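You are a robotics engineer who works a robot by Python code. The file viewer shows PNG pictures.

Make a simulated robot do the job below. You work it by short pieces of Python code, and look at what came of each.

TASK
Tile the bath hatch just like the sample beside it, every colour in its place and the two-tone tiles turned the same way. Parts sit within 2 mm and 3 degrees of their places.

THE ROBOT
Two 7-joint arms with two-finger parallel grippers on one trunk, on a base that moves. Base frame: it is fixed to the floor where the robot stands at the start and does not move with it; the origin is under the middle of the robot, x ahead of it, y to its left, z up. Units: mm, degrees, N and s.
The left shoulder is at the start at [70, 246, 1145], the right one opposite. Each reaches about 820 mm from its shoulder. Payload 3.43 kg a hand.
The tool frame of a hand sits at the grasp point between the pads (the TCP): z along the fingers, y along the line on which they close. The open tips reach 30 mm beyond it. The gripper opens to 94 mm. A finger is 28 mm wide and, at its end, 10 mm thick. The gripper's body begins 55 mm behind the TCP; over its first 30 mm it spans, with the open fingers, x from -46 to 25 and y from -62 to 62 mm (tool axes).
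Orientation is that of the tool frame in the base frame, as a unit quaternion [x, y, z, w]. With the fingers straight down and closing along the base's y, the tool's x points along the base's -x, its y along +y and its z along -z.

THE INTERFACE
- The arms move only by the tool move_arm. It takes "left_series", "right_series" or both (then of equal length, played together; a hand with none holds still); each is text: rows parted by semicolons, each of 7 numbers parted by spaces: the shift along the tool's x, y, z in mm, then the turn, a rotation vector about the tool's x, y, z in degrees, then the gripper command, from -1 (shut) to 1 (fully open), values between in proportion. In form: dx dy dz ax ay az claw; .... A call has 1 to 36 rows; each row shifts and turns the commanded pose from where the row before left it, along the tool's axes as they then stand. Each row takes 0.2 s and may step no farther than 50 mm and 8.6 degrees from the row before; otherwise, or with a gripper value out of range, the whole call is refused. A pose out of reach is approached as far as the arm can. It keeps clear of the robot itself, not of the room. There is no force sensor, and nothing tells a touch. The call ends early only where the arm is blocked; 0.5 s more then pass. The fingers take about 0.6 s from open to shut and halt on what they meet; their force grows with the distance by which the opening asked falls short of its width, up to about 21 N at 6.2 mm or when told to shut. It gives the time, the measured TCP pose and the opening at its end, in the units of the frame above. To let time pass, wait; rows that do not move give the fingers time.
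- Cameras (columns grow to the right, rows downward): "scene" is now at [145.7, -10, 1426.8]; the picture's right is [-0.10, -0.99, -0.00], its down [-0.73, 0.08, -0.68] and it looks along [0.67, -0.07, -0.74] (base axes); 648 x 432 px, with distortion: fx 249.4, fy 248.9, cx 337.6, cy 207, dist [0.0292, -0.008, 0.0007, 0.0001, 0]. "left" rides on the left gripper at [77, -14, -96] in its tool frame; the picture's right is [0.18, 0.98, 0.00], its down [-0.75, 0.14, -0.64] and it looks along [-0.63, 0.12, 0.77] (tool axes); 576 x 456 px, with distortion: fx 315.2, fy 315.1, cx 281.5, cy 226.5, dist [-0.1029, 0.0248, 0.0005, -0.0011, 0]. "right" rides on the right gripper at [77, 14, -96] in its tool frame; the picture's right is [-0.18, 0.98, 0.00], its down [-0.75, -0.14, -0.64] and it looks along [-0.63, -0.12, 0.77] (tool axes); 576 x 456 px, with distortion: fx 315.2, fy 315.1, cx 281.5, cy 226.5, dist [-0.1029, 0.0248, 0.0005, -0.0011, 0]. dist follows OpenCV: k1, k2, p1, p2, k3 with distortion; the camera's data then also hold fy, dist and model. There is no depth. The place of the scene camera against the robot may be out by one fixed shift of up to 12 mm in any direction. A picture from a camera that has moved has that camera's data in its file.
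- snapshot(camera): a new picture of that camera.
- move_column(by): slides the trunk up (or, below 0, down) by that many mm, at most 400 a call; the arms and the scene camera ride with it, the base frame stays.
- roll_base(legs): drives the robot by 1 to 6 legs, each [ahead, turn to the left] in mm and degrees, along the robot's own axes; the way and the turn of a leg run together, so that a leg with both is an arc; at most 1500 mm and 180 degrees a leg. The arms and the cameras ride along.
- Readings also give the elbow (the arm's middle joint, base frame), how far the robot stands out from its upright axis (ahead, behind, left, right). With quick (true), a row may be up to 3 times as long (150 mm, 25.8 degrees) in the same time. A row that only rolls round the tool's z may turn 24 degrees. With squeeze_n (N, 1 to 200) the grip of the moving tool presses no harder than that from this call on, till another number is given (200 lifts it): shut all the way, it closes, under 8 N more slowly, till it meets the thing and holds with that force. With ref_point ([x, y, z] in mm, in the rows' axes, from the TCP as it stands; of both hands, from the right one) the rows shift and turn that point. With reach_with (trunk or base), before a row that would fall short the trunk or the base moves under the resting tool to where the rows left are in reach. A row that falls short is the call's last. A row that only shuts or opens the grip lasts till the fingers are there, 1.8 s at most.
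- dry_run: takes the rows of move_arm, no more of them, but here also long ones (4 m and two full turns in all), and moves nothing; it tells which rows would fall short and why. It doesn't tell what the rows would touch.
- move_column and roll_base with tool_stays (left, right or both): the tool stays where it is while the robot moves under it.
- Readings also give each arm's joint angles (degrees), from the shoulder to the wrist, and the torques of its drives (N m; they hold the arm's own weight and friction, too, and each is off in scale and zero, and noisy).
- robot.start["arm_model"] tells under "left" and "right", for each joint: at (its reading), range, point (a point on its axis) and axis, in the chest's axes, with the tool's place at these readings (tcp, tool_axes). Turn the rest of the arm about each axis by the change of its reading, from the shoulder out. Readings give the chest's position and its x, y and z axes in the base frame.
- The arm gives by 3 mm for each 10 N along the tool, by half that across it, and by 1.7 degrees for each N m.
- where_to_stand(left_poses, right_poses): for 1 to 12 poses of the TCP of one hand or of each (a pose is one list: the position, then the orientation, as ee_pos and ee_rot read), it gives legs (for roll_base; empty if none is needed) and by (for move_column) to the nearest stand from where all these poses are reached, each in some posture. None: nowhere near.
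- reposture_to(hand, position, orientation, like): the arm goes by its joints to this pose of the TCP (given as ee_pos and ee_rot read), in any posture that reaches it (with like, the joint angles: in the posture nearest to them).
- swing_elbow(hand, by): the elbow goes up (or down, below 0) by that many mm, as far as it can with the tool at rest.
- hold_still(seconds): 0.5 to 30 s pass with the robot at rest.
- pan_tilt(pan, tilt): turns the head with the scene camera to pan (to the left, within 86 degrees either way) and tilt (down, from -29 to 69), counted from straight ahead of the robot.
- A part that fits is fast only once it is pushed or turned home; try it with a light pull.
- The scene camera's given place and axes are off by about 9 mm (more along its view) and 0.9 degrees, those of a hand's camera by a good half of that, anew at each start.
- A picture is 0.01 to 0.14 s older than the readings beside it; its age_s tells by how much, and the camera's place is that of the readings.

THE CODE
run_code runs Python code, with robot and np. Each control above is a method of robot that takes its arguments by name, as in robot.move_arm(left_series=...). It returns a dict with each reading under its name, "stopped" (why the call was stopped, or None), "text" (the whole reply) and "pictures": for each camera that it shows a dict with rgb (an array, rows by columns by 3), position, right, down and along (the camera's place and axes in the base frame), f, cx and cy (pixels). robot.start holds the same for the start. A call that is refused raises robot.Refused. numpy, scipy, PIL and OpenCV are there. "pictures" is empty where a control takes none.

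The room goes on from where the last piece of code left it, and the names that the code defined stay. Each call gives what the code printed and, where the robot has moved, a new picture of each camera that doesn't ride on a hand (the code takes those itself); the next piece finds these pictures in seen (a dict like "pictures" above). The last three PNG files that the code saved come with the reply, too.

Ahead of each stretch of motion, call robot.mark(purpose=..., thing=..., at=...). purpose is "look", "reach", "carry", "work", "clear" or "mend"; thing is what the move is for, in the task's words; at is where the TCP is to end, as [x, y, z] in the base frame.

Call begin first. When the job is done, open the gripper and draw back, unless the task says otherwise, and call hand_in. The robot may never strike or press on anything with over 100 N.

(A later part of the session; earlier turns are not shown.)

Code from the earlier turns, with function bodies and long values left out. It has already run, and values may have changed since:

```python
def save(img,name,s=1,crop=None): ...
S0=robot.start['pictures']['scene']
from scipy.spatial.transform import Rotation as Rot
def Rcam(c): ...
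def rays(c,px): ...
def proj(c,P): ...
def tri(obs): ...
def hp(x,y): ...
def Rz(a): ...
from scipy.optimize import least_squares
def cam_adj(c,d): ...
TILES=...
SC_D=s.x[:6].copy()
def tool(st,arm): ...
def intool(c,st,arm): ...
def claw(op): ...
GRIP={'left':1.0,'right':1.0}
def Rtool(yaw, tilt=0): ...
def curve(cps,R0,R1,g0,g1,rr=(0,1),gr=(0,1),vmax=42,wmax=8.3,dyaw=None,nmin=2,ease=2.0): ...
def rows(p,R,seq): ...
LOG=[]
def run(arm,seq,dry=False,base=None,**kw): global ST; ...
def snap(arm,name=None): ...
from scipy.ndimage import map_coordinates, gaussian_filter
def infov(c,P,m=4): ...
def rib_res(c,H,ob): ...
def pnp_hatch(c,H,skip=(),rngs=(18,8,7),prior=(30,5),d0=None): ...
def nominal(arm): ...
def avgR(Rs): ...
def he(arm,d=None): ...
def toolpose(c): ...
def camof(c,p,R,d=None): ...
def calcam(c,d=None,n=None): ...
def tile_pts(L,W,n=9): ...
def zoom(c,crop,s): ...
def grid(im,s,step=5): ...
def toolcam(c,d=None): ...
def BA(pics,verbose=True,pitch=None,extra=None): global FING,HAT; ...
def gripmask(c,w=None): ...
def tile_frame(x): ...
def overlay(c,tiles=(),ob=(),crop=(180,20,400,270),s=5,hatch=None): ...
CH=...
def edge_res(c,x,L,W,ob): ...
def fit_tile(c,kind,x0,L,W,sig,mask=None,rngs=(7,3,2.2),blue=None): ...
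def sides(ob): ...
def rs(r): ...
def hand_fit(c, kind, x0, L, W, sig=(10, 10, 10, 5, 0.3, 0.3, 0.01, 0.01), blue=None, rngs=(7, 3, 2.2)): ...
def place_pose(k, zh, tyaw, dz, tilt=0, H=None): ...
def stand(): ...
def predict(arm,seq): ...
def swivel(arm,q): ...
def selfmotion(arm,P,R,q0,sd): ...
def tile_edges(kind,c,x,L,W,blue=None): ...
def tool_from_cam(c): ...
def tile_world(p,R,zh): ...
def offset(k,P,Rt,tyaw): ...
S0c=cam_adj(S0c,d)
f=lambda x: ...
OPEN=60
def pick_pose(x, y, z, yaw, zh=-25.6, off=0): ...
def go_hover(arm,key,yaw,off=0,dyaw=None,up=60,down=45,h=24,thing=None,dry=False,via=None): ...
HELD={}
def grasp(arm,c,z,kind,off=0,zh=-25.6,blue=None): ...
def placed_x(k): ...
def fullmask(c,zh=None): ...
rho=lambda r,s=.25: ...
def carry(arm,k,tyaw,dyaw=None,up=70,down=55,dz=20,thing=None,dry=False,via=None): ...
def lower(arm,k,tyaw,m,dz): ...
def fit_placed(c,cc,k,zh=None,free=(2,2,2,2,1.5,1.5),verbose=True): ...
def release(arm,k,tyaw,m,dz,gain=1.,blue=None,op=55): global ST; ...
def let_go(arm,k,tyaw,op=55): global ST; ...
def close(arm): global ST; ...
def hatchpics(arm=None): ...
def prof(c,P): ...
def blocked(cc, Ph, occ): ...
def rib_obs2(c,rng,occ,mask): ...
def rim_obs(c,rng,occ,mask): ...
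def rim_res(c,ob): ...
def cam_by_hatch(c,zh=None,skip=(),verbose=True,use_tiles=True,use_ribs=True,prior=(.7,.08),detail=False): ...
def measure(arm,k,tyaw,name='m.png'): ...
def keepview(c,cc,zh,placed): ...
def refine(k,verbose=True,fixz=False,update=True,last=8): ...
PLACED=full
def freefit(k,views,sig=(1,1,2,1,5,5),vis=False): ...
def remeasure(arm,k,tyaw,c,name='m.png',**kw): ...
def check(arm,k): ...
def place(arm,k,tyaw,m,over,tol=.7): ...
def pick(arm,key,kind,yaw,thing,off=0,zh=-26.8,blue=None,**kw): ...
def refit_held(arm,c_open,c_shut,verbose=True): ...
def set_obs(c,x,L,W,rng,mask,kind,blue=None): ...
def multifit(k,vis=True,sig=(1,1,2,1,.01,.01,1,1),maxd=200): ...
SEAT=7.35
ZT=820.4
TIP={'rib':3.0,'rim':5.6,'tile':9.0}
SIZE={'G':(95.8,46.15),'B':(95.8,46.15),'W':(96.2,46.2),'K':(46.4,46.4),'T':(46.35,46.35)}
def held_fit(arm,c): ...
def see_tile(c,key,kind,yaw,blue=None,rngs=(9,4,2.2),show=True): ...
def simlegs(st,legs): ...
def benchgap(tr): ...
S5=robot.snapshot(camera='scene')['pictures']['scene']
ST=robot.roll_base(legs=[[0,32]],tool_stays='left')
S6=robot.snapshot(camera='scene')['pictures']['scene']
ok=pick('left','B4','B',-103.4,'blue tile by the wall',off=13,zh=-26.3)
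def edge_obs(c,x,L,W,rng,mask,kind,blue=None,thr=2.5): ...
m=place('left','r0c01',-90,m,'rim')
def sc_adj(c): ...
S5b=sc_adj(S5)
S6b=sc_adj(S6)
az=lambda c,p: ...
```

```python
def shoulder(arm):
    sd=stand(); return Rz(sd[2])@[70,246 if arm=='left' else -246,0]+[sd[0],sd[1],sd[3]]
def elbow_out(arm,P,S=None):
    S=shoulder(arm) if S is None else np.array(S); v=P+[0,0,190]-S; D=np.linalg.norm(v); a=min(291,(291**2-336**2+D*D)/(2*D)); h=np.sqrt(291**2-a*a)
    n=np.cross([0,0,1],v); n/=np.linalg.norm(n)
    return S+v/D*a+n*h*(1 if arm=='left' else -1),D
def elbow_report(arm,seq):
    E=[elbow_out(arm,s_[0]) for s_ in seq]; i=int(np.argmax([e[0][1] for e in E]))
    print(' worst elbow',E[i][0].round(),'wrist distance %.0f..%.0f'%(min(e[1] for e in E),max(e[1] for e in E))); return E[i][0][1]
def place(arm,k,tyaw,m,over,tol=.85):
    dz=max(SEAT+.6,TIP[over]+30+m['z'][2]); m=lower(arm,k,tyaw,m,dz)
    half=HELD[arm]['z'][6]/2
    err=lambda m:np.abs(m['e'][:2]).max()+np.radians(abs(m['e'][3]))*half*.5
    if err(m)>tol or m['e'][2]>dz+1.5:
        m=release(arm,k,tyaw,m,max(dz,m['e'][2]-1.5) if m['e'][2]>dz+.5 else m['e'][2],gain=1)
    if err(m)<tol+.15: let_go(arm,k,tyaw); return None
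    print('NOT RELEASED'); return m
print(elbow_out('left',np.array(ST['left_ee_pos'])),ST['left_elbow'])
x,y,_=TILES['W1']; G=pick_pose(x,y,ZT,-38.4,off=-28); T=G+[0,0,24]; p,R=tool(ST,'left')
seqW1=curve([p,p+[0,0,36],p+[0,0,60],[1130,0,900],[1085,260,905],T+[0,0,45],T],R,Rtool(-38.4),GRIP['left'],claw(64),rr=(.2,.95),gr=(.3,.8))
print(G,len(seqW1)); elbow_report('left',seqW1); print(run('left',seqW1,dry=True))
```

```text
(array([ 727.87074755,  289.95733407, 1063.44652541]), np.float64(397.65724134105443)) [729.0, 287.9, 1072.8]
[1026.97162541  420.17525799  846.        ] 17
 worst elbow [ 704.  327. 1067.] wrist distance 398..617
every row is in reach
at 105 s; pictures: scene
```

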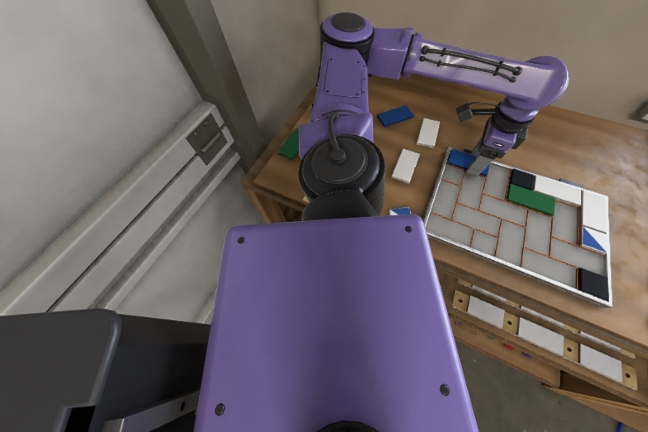

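```python
robot.mark(purpose='reach',thing='white tile in the far left corner',at=G.round(1).tolist())
r=run('left',seqW1); print(r['left_elbow'])
c=snap('left','hover W1'); z,ob,r_=see_tile(c,'W1','W',-38.4)
```

```text
left 17 rows; at [1026.4  420.2  870.1] err [-0.6  0.   0.1] [-0.22  0.08  0.12] open 64.0 stopped None q [108.1, 100.2, 77.2, 31.3, -60.4, -109.5, -14.4] t 109.2
[704.9, 327.3, 1061.8]
 tile [1050.36  405.33  821.03  -39.17   -0.      0.     96.25   46.32] 0.32 [9, 9, 19, 19] z by size 822.27
at 109 s; pictures: scene, hover.png
```

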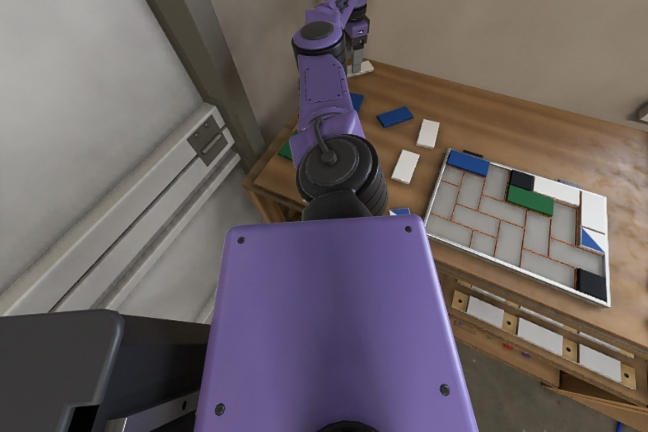

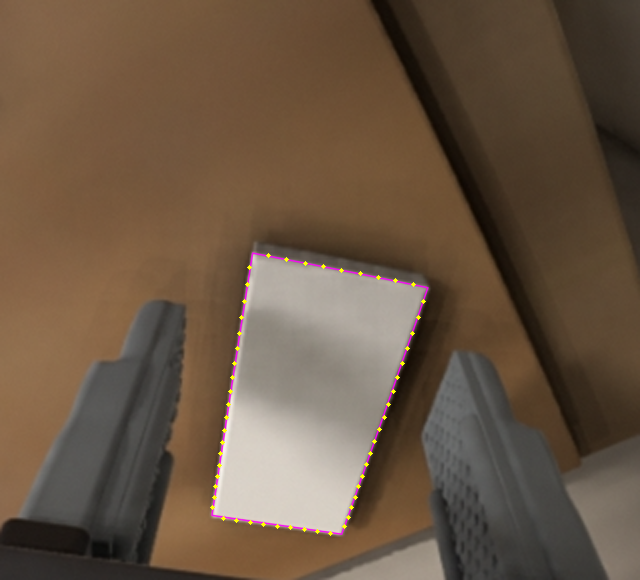

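```python
def grasp(arm,c,z,kind,off=0,zh=-25.6,blue=None):
    p,R=toolpose(c); T=pick_pose(z[0],z[1],z[2],z[3],zh,off); L,W=SIZE[kind]
    seq=curve([p,[T[0],T[1],p[2]-5],T+[0,0,10],T],R,Rtool(z[3]),GRIP[arm],claw(OPEN),vmax=16,rr=(0,.7))
    t=run(arm,seq,dry=True,base=(p,R))
    if 'every row is in reach' not in t: print(t); return False
    run(arm,seq,base=(p,R))
    c1=snap(arm,'down'); z1,ob,r_,ch=hand_fit(c1,kind,[-off,0,zh,0,0,0],L,W,sig=(10,10,3,5,.15,.15,.01,.01),blue=blue,rngs=(5,3,2)); print(' open',z1.round(2),rs(r_),sides(ob))
    HELD[arm]=dict(kind=kind,open=z1,blue=blue)
    if not(abs(z1[0]+off)<3 and abs(z1[1])<3 and -27.9<z1[2]<-24 and min(sides(ob)[(off<-15):])>2 and rs(r_)<.6):
        save(overlay(ch,[z1],ob,(170,10,420,290),3),'grip.png'); print('NOT CLOSING'); return False
    return close(arm)
ok=grasp('left',c,z,'W',off=-28,zh=-25.8); print(ok)
if ok:
    zz=HELD['left']['z'].copy(); zz[4:6]=0; T,RT=place_pose('c1r12',zz,0,21); p,R=tool(ST,'left')
    seqc=curve([p,p+[0,0,35],p+[0,0,70],[1100,250,910],[1090,-40,915],T+[0,0,55],T+[0,0,27],T],R,RT,GRIP['left'],GRIP['left'],rr=(.15,.88))
    print(T,len(seqc)); elbow_report('left',seqc); print(run('left',seqc,dry=True))
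```

```text
left 4 rows; at [1028.   423.7  845.7] err [-0.7  0.7 -1.1] [-0.32  0.12 -0.09] open 60.0 stopped None q [108.6, 98.2, 66.7, 27.5, -54.4, -103.3, -20.2] t 110.5
 open [ 27.07   0.58 -24.74   0.13  -0.04   0.01  96.2   46.2 ] 0.06 [0, 9, 17, 17]
 depth open -24.74 by bench -24.86 -> held [ 27.73   0.12 -24.54   0.18   0.    -0.    96.2   46.18] 0.07 [0, 9, 7, 0]
 opening 46.3
True
[722.95623811 -51.0089073  870.68517701] 19
 worst elbow [ 706.  324. 1082.] wrist distance 324..621
every row is in reach
at 111 s; pictures: scene, grip.png
```

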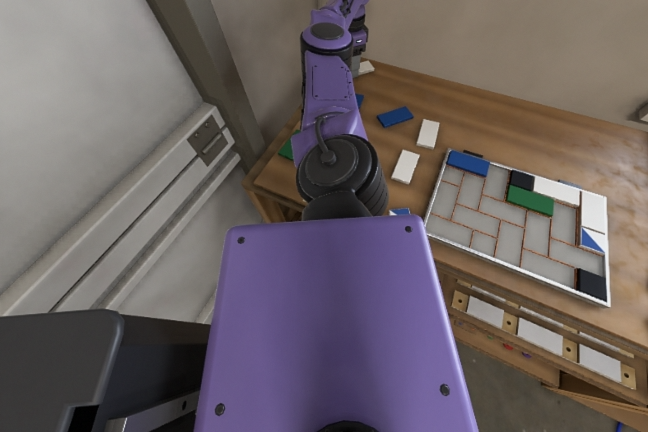

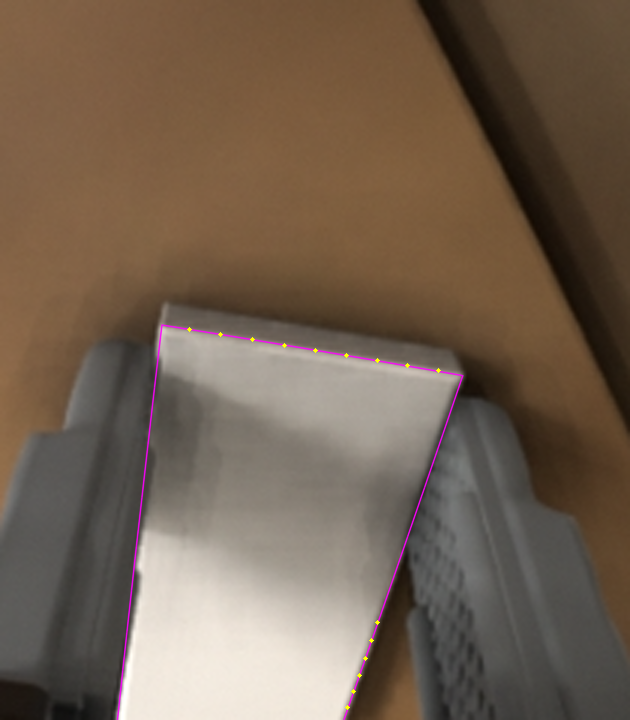

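```python
robot.mark(purpose='carry',thing='white tile to its place in the hatch',at=(T-[0,0,13]).round(1).tolist())
run('left',seqc); m=measure('left','c1r12',0)
h=HELD['left']
for cc_ in (h['pic'],m['c']):
    z_,ob_,r_,ch=hand_fit(cc_,'W',h['z'][:6],96.2,46.2,sig=(.5,.1,.5,.3,3,.05,.01,.05),rngs=(3,2)); print(z_.round(2),rs(r_),sides(ob_))
save(np.hstack([zoom(h['pic'],(210,130,370,300),5),zoom(m['c'],(210,130,370,300),5)]),'a.png')
```

```text
left 19 rows; at [724.8 -54.  866.9] err [ 1.8 -3.  -3.8] [0.34 0.01 0.14] open 46.3 stopped None q [100.2, 89.1, 76.2, 128.6, -58.7, -105.9, 134.1] t 115.5
 in hand moved [ 0.29 -0.01  0.    0.09] 0.18 [0, 9, 7, 0] 
 hatch fit [-0.02  0.54 -0.7  -0.07  0.03 -0.04] ribs 70/0.16 rim 16/0.28 tiles 0
 OFFSET [ 1.61 -2.36 17.23  0.16] lean [0.06 0.39] tips 11.73
[ 27.65   0.11 -24.64   0.34   0.31  -0.    96.2   46.2 ] 0.05 [0, 9, 7, 0]
[ 28.04   0.09 -24.56   0.35   0.    -0.    96.2   46.2 ] 0.17 [0, 9, 7, 0]
at 115 s; pictures: scene, m.png, a.png
```

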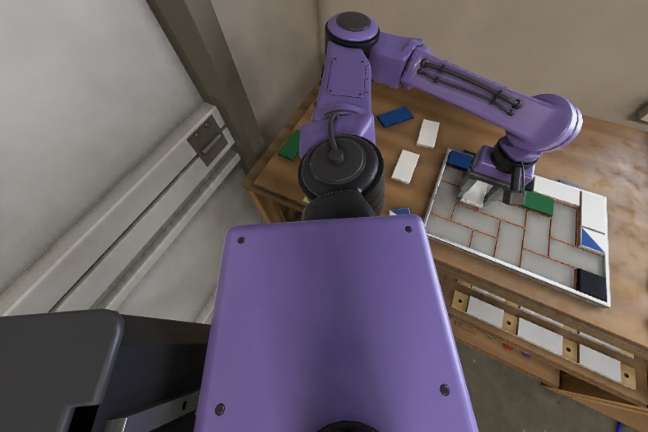

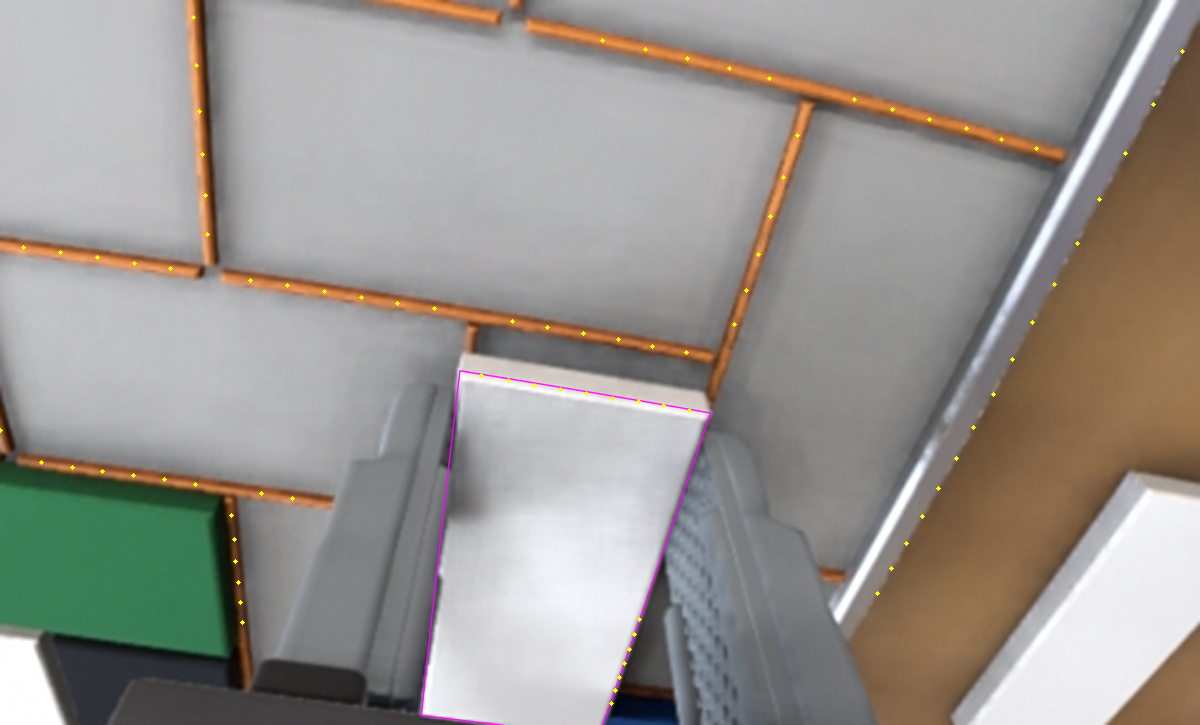

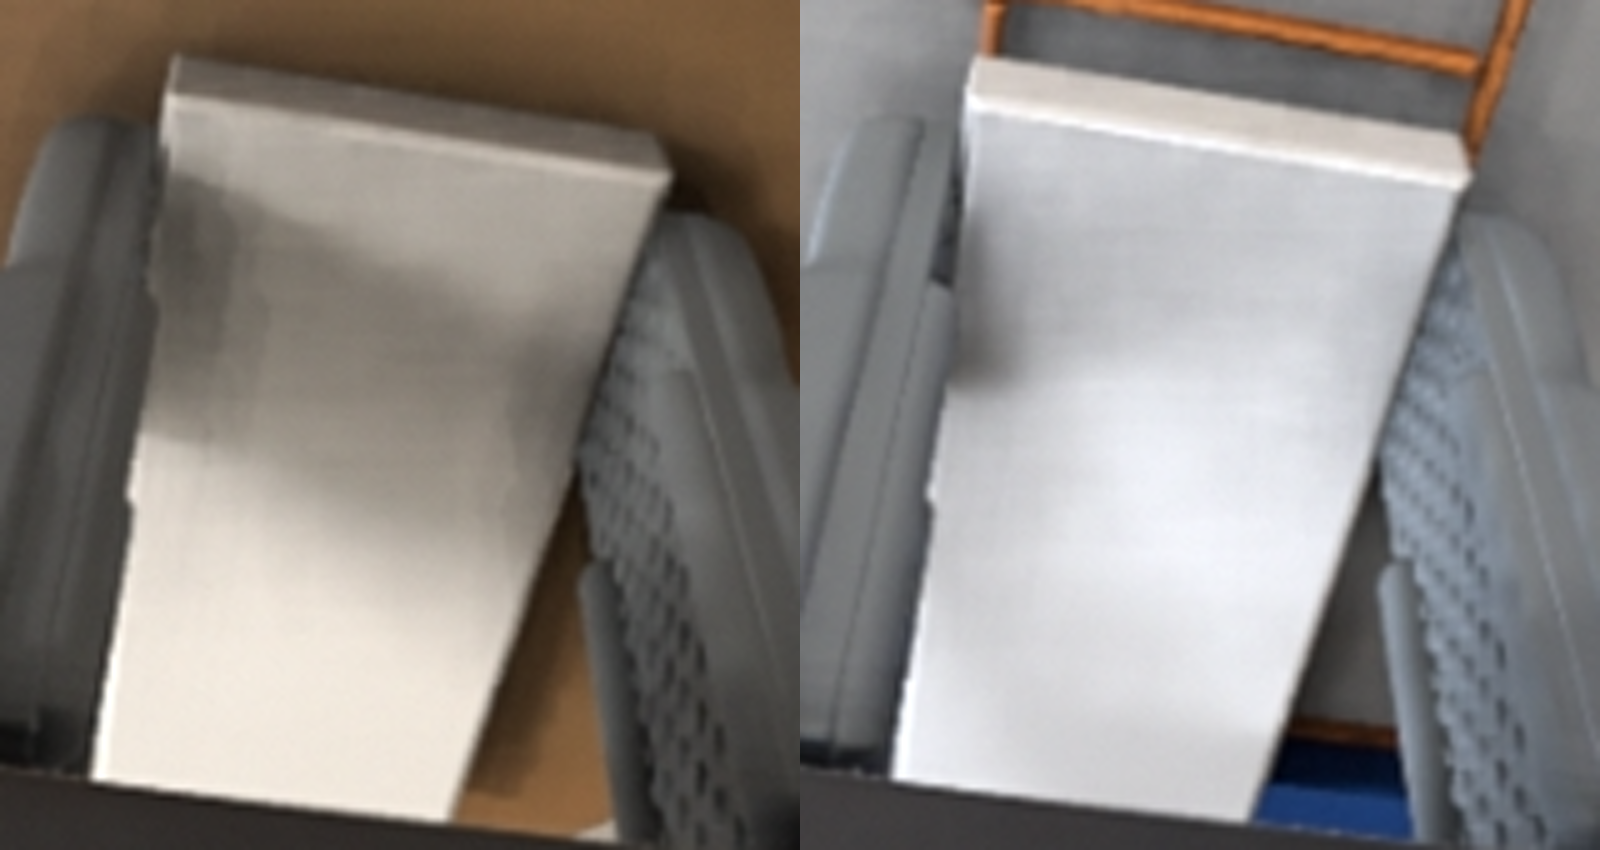

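```python
CMD={a:tool(ST,a) for a in ('left','right')}
def run(arm,seq,dry=False,base=None,**kw):
    global ST
    p,R=base or CMD[arm]
    txt=rows(p,R,seq)
    if dry: return robot.dry_run(**{arm+'_series':txt})['text']
    r=robot.move_arm(**{arm+'_series':txt},**kw); ST=r; GRIP[arm]=seq[-1][2]
    pm,Rm=tool(r,arm); e=pm-seq[-1][0]; ea=np.degrees(Rot.from_matrix(Rm@seq[-1][1].T).as_rotvec())
    pc,Rc=CMD[arm]; pc=pc+Rc@R.T@(seq[-1][0]-p); Rc=Rc@R.T@seq[-1][1]; g=1 if r['stopped'] else (.4 if base is None else .15)
    CMD[arm]=(pc+g*(pm-pc),Rot.from_rotvec(g*Rot.from_matrix(Rm@Rc.T).as_rotvec()).as_matrix()@Rc)
    print(arm,len(seq),'rows; at',pm,'err',e.round(1),ea.round(1),'open',r[arm+'_opening'],'STOPPED '+r['stopped'] if r['stopped'] else '','q',np.round(r[arm+'_joint angles']).astype(int).tolist(),'t',r['clock'])
    LOG.append((arm,seq[-1],r)); return r
def go_hover(arm,key,yaw,off=0,dyaw=None,up=60,down=45,h=24,thing=None,dry=False,via=None,ymax=400):
    x,y,_=TILES[key]; G=pick_pose(x,y,ZT,yaw,off=off); T=G+[0,0,h]
    p,R=CMD[arm]
    cps=[p,p+[0,0,up*.6],p+[0,0,up]]+([np.array(via)] if via is not None else [])+[T+[0,0,down],T]
    seq=curve(cps,R,Rtool(yaw),GRIP[arm],claw(OPEN+4),rr=(.2,.95),gr=(.3,.8),dyaw=dyaw)
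    t=run(arm,seq,dry=True); ey=elbow_report(arm,seq)
    if dry or 'every row is in reach' not in t or ey>ymax: print(len(seq),t); return None
    robot.mark(purpose='reach',thing=thing or key,at=G.round(1).tolist())
    r=run(arm,seq)
    return snap(arm,'hover '+key)
def carry(arm,k,tyaw,dyaw=None,up=70,down=55,dz=22,thing=None,dry=False,via=None,ymax=400):
    z=HELD[arm]['z'].copy(); z[4:6]=0
    T,RT=place_pose(k,z,tyaw,dz); p,R=CMD[arm]
    cps=[p,p+[0,0,up*.5],p+[0,0,up]]+([np.array(via)] if via is not None else [])+[T+[0,0,down],T+[0,0,down*.5],T]
    seq=curve(cps,R,RT,GRIP[arm],GRIP[arm],rr=(.15,.88),dyaw=dyaw)
    t=run(arm,seq,dry=True); ey=elbow_report(arm,seq)
    if dry or 'every row is in reach' not in t or ey>ymax: print(len(seq),t); return None
    robot.mark(purpose='carry',thing=thing or k,at=(T-[0,0,dz-10]).round(1).tolist())
    r=run(arm,seq)
    return measure(arm,k,tyaw)
m=place('left','c1r12',0,m,'rib')
if m is None:
    import shutil; shutil.copy('rel.png','rel1.png')
    ok=pick('left','W2','W',8.6,'white tile left of the hatch',zh=-26.6); print(ok)
```

```text
left 3 rows; at [723.4 -51.  858.4] err [0.4 0.  0.3] [0.3 0.  0.1] open 46.3  q [100, 90, 75, 129, -60, -104, 134] t 116.4
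 in hand moved [ 0.19 -0.05 -0.    0.04] 0.07 [0, 9, 7, 0] 
 hatch fit [-0.11 -0.19  0.24 -0.05 -0.04 -0.04] ribs 61/0.14 rim 16/0.25 tiles 0
 OFFSET [ 0.33 -0.17  9.26  0.11] lean [0.1  0.33] tips 3.74
 hatch fit [-0.16  0.24  0.15 -0.03 -0.02 -0.03] ribs 63/0.15 rim 15/0.16 tiles 0
 tips 3.26 opening 54.9
 placed c1r12 [ 0.83 -0.49  6.86  0.22] tilt [-0.43 -0.26] 0.07 [0, 9, 11, 6]
 refined c1r12 [ 0.   -0.47  7.35  0.03] views 1 res 0.29
 worst elbow [ 670.  364. 1070.] wrist distance 324..417
left 9 rows; at [885.2 105.3 870.9] err [ 0.  -0.4  0.9] [-0.2 -0.1  0. ] open 64.0  q [104, 110, 77, 108, -58, -112, 100] t 119.6
 tile [885.6  103.61 820.74   9.37  -0.     0.    96.24  46.25] 0.15 [9, 9, 19, 19] z by size 821.13
left 4 rows; at [885.9 103.5 846.7] err [ 0.3 -0.1 -0.6] [0.2 0.  0. ] open 59.7  q [104, 110, 73, 107, -62, -107, 99] t 120.9
 open [ -0.53  -0.5  -26.82   0.05  -0.22  -0.07  96.2   46.2 ] 0.14 [9, 9, 19, 19]
 depth open -26.69 by bench -26.46 -> held [ -0.41  -0.16 -25.99   0.13  -0.01  -0.    96.22  46.19] 0.08 [8, 9, 9, 6]
 opening 46.0
True
at 121 s; pictures: scene, rel1.png, hover.png, grip.png
```

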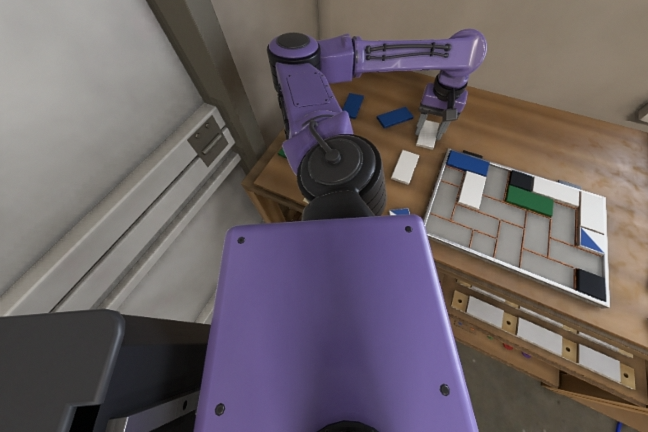

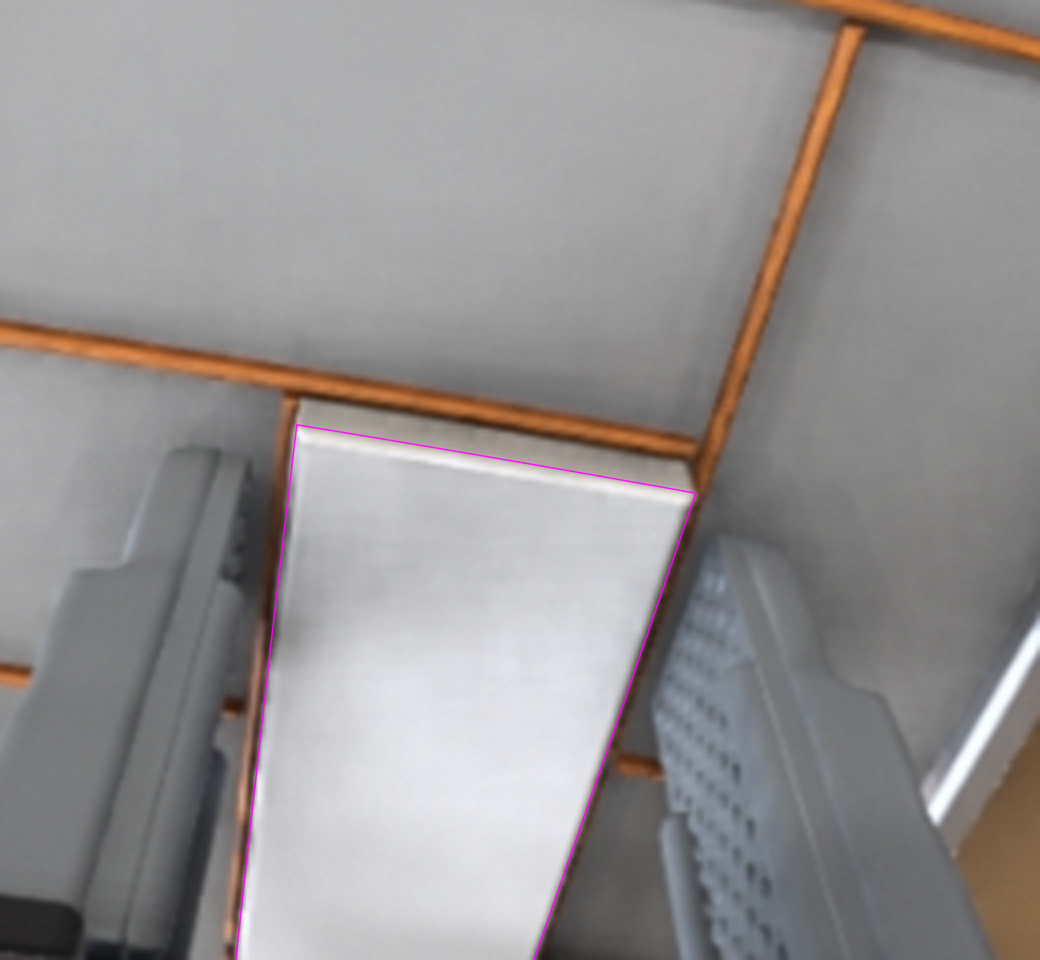

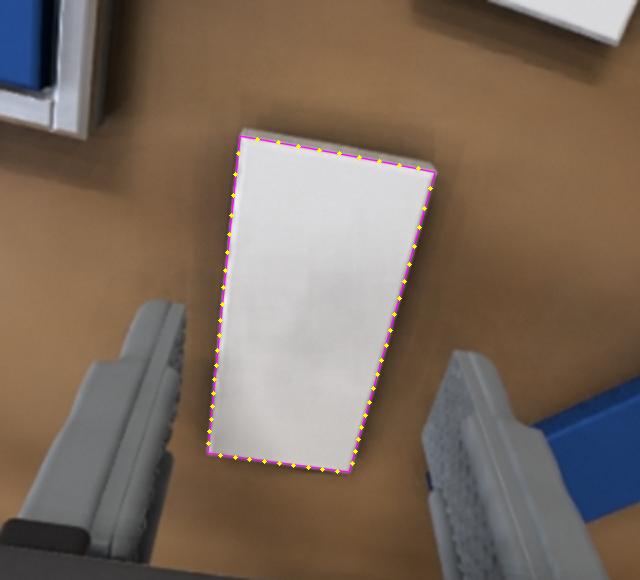

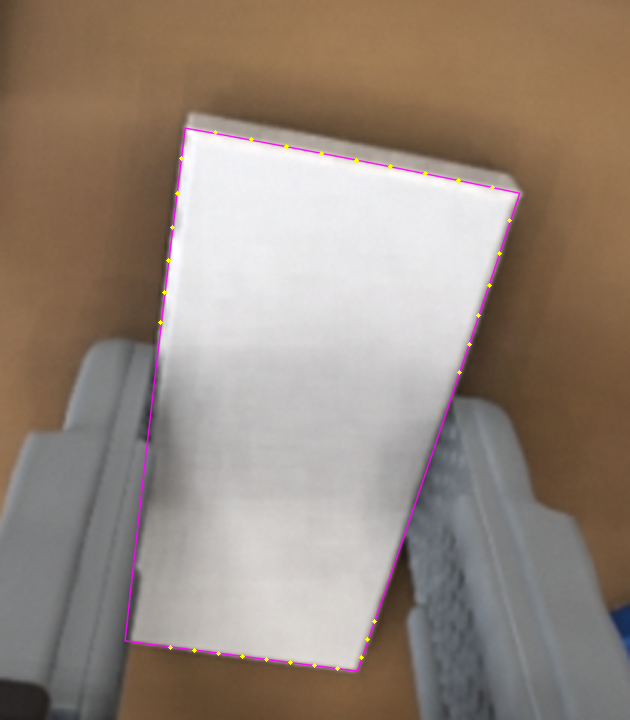

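```python
m=carry('left','c2r01',0,thing='white tile to its place in the hatch')
if m and np.abs(m['e'][:2]).max()<4: m=place('left','c2r01',0,m,'tile')
for k in ('r0c01','c1r12'): multifit(k)
```

```text
worst elbow [ 672.  362. 1065.] wrist distance 402..418
left 9 rows; at [804.5 -94.4 873. ] err [ 0.2  0.7 -0.1] [-0.   0.2  0.2] open 46.0  q [100, 80, 77, 108, -56, -104, 122] t 123.8
 in hand moved [ 0.28 -0.1  -0.01  0.2 ] 0.17 [8, 9, 9, 6] 
 hatch fit [ 0.54 -0.02  0.2  -0.02 -0.02 -0.04] ribs 40/0.13 rim 26/0.07 tiles 59/0.65
 OFFSET [ 0.56  1.31 22.16  0.17] lean [-0.18 -0.04] tips 18.15
left 3 rows; at [804.1 -95.7 862.5] err [-0.2 -0.6 -1.6] [ 0.2 -0.2 -0.3] open 46.0  q [99, 79, 76, 108, -58, -103, 122] t 124.7
 in hand moved [ 0.14 -0.08 -0.    0.05] 0.09 [8, 9, 9, 6] 
 hatch fit [ 0.27  0.59  1.39 -0.03 -0.03  0.  ] ribs 32/0.19 rim 17/0.10 tiles 47/0.72
 OFFSET [ 0.18 -0.16 13.31 -0.31] lean [0.23 0.24] tips 9.3
 hatch fit [ 0.26  0.56  1.09 -0.02 -0.04 -0.  ] ribs 38/0.13 rim 24/0.09 tiles 45/0.68
 tips 8.8 opening 55.0
 placed c2r01 [ 0.21 -0.07  7.2  -0.17] tilt [-0.08 -0.19] 0.08 [9, 9, 19, 9]
 refined c2r01 [ 0.1  -0.1   7.35 -0.15] views 1 res 0.12
r0c01 [-0.35 -0.37  7.39 -0.08] size [95.71 46.42] +- [0.13 0.2  0.47 0.23 0.01 0.01 0.84 0.27] 0.09
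    released r0c01 [([0.0, -1.0], -0.05), ([0.0, 1.0], 0.01), ([1.0, 0.0], 0.0)]
    over c2r01 [([-1.0, 0.0], 0.02), ([0.0, 1.0], -0.06)]
c1r12 [ 0.23 -0.66  7.72  0.35] size [96.25 46.16] +- [0.26 0.22 0.45 0.12 0.01 0.01 0.25 0.18] 0.13
    released c1r12 [([-1.0, 0.0], 0.04), ([0.0, -1.0], 0.22), ([0.0, 1.0], 0.19)]
    over c2r01 [([0.0, -1.0], 0.15), ([0.0, 1.0], -0.12), ([1.0, 0.0], 0.0)]
    over c2r01 [([0.0, -1.0], -0.1), ([0.0, 1.0], 0.03), ([1.0, 0.0], -0.01)]
    released c2r01 [([0.0, -1.0], -0.09), ([0.0, 1.0], 0.02), ([1.0, 0.0], 0.05)]
at 125 s; pictures: scene, m.png, m2.png, rel.png
```

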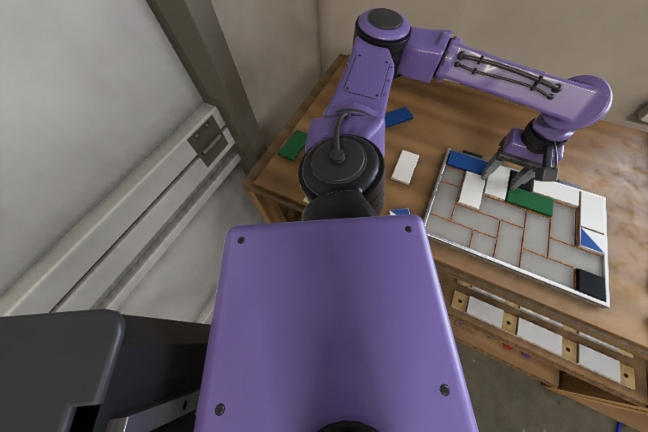

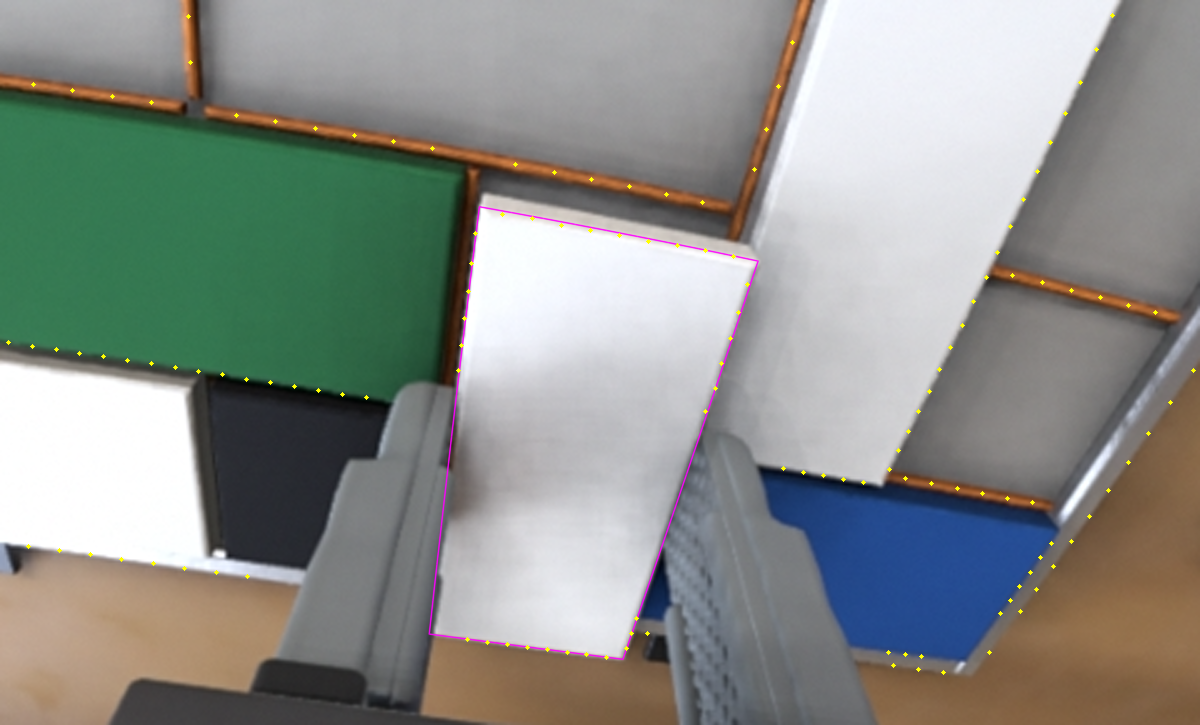

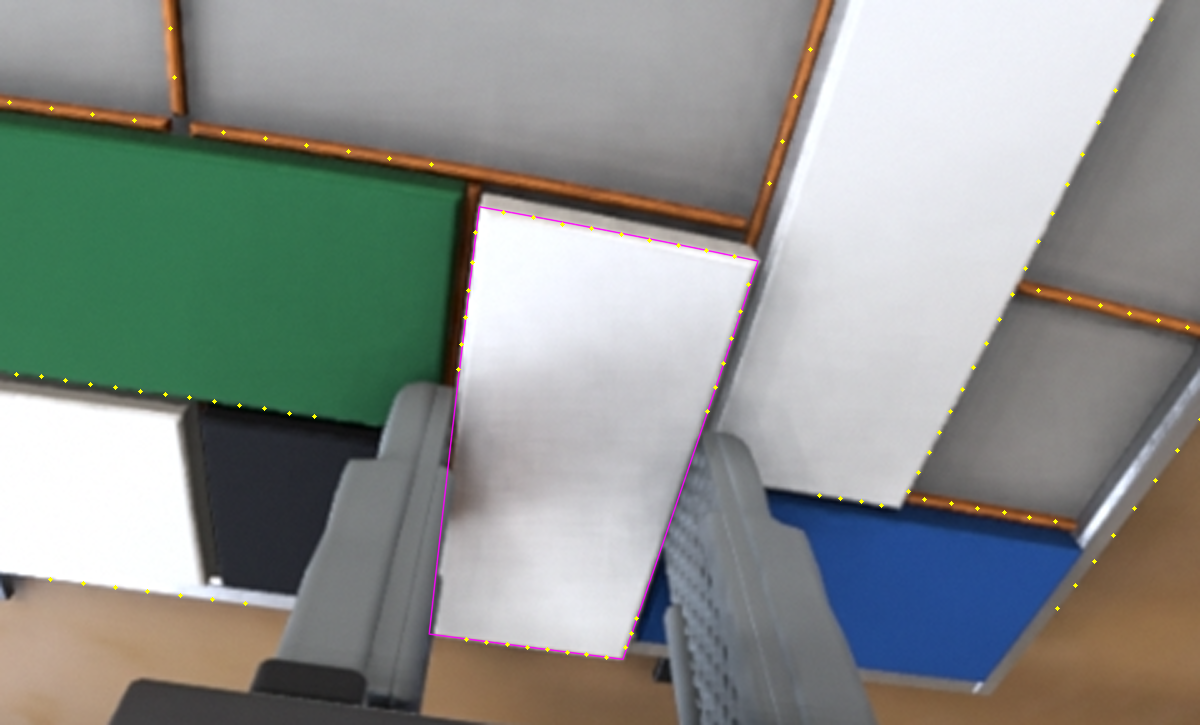

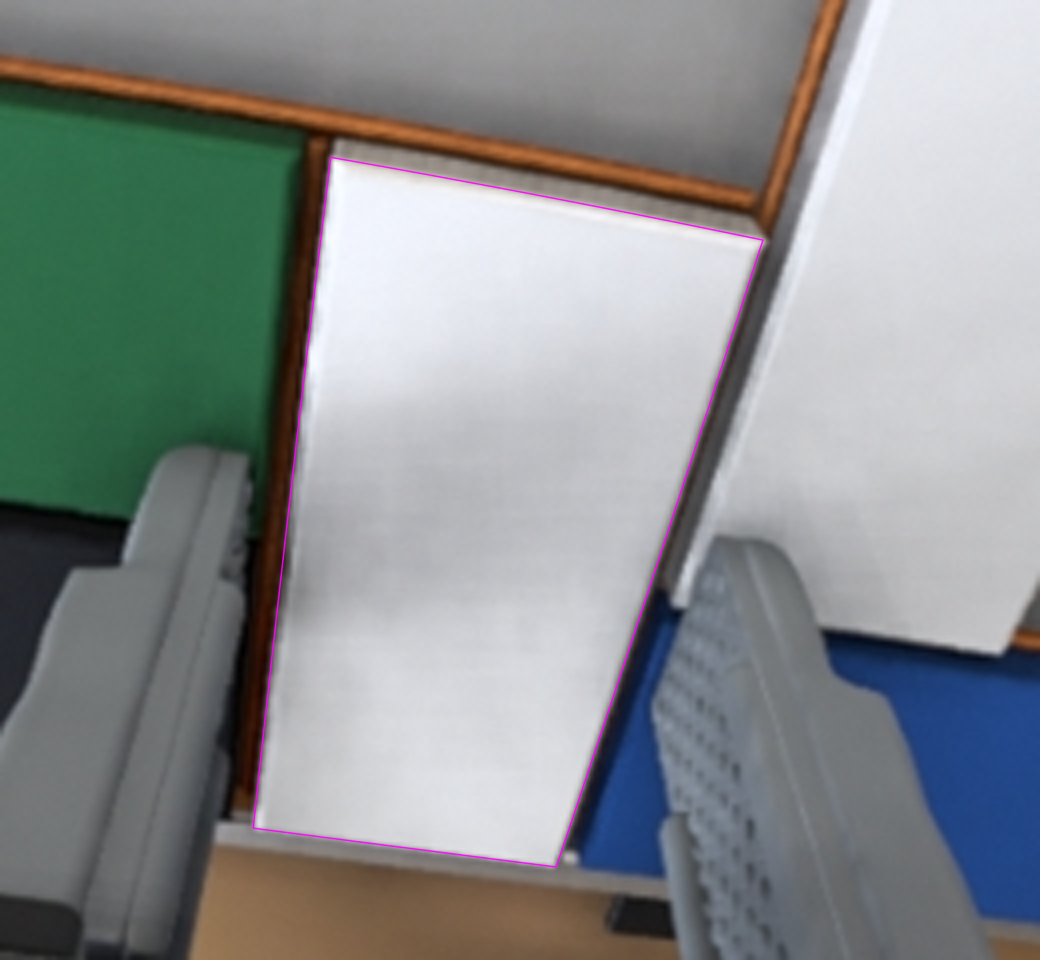

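```python
for k in PLACED: refine(k,fixz=True,verbose=False)
p,R=CMD['left']; T=p+[0,0,70]
robot.mark(purpose='clear',thing='tile set in the hatch',at=T.round(1).tolist())
run('left',curve([p,T],R,R,GRIP['left'],claw(64),gr=(.3,1)))
b0=ST['robot x, y, heading']; tgt=np.array([245,-150.]); dv=tgt-b0[:2]; hd=np.degrees(np.arctan2(dv[1],dv[0]))
legsF=[[0.,float(round(hd-b0[2],1))],[float(round(np.linalg.norm(dv),1)),0.],[0.,float(round(-3-hd,1))]]
tr=simlegs(b0,legsF); print(legsF,benchgap(tr).min())
robot.mark(purpose='reach',thing='the remaining tiles near the hatch',at=[725,216,935])
ST=robot.roll_base(legs=legsF); print(ST['text'])
CMD={a:tool(ST,a) for a in ('left','right')}
```

```text
left 4 rows; at [804.3 -96.6 933.9] err [ 0.4 -0.5  0.2] [ 0.2 -0.1 -0.3] open 63.3  q [104, 79, 82, 108, -47, -117, 129] t 126.8
[[0.0, -28.1], [230.1, 0.0], [0.0, 82.2]] 309.1303062659727
clock: 132.7
left_ee_pos: [679.4, -320.6, 934.0]
left_ee_rot: [0.182, 0.983, 0.001, 0.003]
left_opening: 63.3
left_joint angles: [104.3, 78.8, 81.8, 107.8, -46.8, -116.6, 128.6]
left_joint torques: [11.47, -2.04, 9.48, -0.03, 0.29, 0.14, -0.05]
left_elbow: [769.7, -1.3, 1095.7]
right_ee_pos: [-15.1, -267.4, 1037.1]
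right_ee_rot: [0.637, 0.771, 0.002, 0.002]
right_opening: 94.3
right_joint angles: [139.7, 86.3, 72.5, 137.8, -10.0, -139.0, 106.3]
right_joint torques: [6.42, -5.46, 6.34, -3.15, 0.01, 0.01, -0.02]
right_elbow: [-283.8, -105.0, 1107.4]
trunk travel left (down, up): [-657.0, 183.0]
robot x, y, heading: [228.1, 76.9, -81.7]
stands out: [516.0, 272.0, 590.0, 601.0]
chest position: [228.0, 77.7, 1076.5]
chest axes: [[0.1446, -0.9895, -0.0001], [0.9895, 0.1446, 0.0], [0.0, -0.0001, 1.0]]
head pan, tilt: [85.8, 61.9]
stopped in leg 1: the robot was blocked (the scanner: something stands in the base's way); the commanded pose is now the measured one
at 133 s; pictures: scene
```

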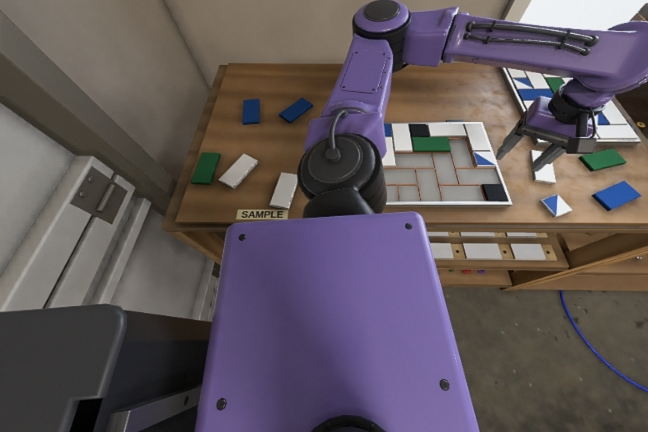

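```python
b0=ST['robot x, y, heading']
s_=least_squares(lambda v:simlegs(b0,[[100,v[0]],[v[1],0]])[-1,:2]-[243,-150],[-5,130]); v=s_.x.round(1)
legsF=[[100.,float(v[0])],[float(v[1]),0.],[0.,float(round(-3-b0[2]-v[0],1))]]
tr=simlegs(b0,legsF); print(legsF,tr[-1],benchgap(tr).min())
ST=robot.roll_base(legs=legsF); print(ST['text'])
CMD={a:tool(ST,a) for a in ('left','right')}
```

```text
[[100.0, -5.8], [127.5, 0.0], [0.0, 84.5]] [ 243.06828718 -149.99235944   -3.        ] 306.76255976226537
clock: 136.9
left_ee_pos: [672.5, -377.0, 933.0]
left_ee_rot: [0.196, 0.981, 0.001, 0.003]
left_opening: 63.3
left_joint angles: [104.3, 78.9, 81.8, 107.8, -46.9, -116.6, 128.5]
left_joint torques: [11.23, -2.11, 9.52, 0.06, 0.28, 0.1, -0.04]
left_elbow: [770.1, -57.1, 1094.7]
right_ee_pos: [-22.4, -304.4, 1035.7]
right_ee_rot: [0.648, 0.762, 0.001, 0.002]
right_opening: 94.3
right_joint angles: [139.7, 86.4, 72.5, 138.0, -10.0, -139.1, 106.4]
right_joint torques: [6.39, -5.52, 6.39, -3.21, 0.01, 0.01, -0.02]
right_elbow: [-288.0, -133.7, 1109.4]
trunk travel left (down, up): [-657.0, 183.0]
robot x, y, heading: [231.3, 30.1, -83.2]
stands out: [516.0, 272.0, 590.0, 601.0]
chest position: [230.4, 33.8, 1076.6]
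chest axes: [[0.1171, -0.9931, -0.0002], [0.9931, 0.1171, 0.0001], [-0.0001, -0.0002, 1.0]]
head pan, tilt: [85.8, 61.9]
stopped in leg 1: the robot was blocked (the scanner: something stands in the base's way); the commanded pose is now the measured one
at 137 s; pictures: scene
```

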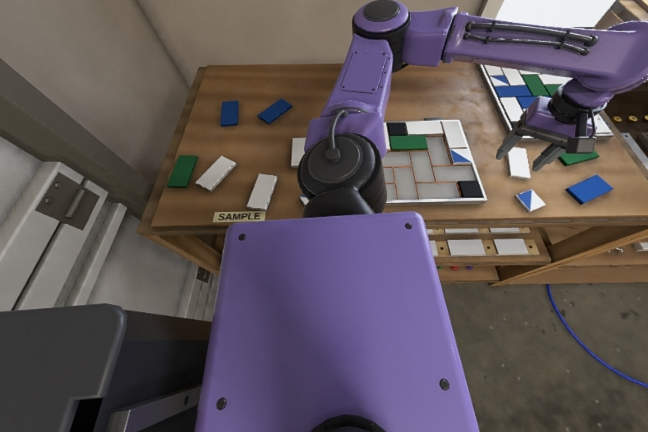

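```python
b0=ST['robot x, y, heading']
legsF=[[-58.,38.],[0.,-38.],[232.,0.],[0.,80.]]
tr=simlegs(b0,legsF); print(tr[[49,99,149,199]].round(1),benchgap(tr)[[0,49,149]].round())
robot.mark(purpose='mend',thing='base stopped beside the bench',at=[715,216,933])
ST=robot.roll_base(legs=legsF); print(ST['text'])
CMD={a:tool(ST,a) for a in ('left','right')}
```

```text
[[ 206.5   81.4  -45.2]
 [ 206.5   81.4  -83.2]
 [ 234.  -149.   -83.2]
 [ 234.  -149.    -3.2]] [310. 331. 320.]
clock: 145.8
left_ee_pos: [710.1, 224.5, 933.9]
left_ee_rot: [-0.485, 0.874, 0.003, 0.002]
left_opening: 63.3
left_joint angles: [104.7, 78.9, 81.4, 107.8, -46.9, -116.5, 128.4]
left_joint torques: [10.92, -2.54, 9.42, -0.25, 0.24, 0.12, -0.04]
left_elbow: [408.8, 370.4, 1094.4]
right_ee_pos: [527.3, -449.5, 1036.2]
right_ee_rot: [0.001, 1.0, 0.002, 0.001]
right_opening: 94.3
right_joint angles: [139.8, 86.4, 72.4, 138.0, -10.1, -139.0, 106.3]
right_joint torques: [6.67, -5.23, 6.41, -3.02, -0.02, 0.03, -0.04]
right_elbow: [314.9, -683.6, 1107.5]
trunk travel left (down, up): [-657.0, 183.0]
robot x, y, heading: [231.6, -143.2, -2.6]
stands out: [516.0, 272.0, 590.0, 601.0]
chest position: [234.7, -145.8, 1077.4]
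chest axes: [[0.999, -0.0447, -0.0002], [0.0447, 0.999, 0.0002], [0.0002, -0.0002, 1.0]]
head pan, tilt: [85.8, 61.9]
at 146 s; pictures: scene
```

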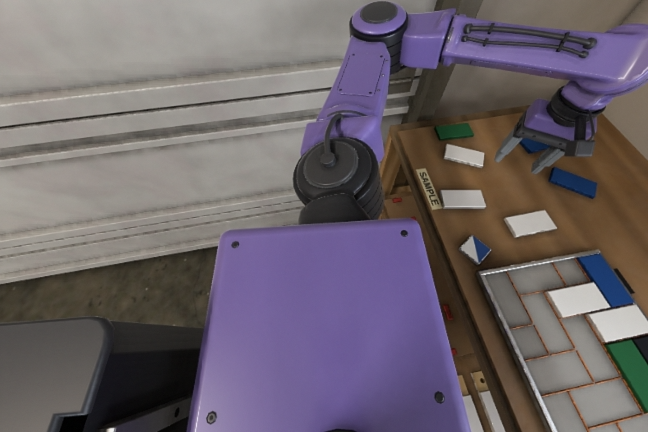

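```python
robot.mark(purpose='look',thing='hatch and remaining tiles',at=list(ST['right_ee_pos']))
ST=robot.pan_tilt(pan=0,tilt=52)
S7=robot.snapshot(camera='scene')['pictures']['scene']
R1=snap('right','rest'); save(R1['rgb'],'r.png',2)
save(np.hstack([zoom(R1,(150,165,200,255),12),zoom(R1,(365,125,405,215),12)]),'a.png')
print(intool(R1,ST,'right')[0],shoulder('left'),shoulder('right'))
```

```text
[ 76.16406422  14.18006368 -96.29590394] [ 315.78723497   97.071351   1077.4       ] [ 293.46864481 -394.42216934 1077.4       ]
at 148 s; pictures: scene, r.png, a.png
```

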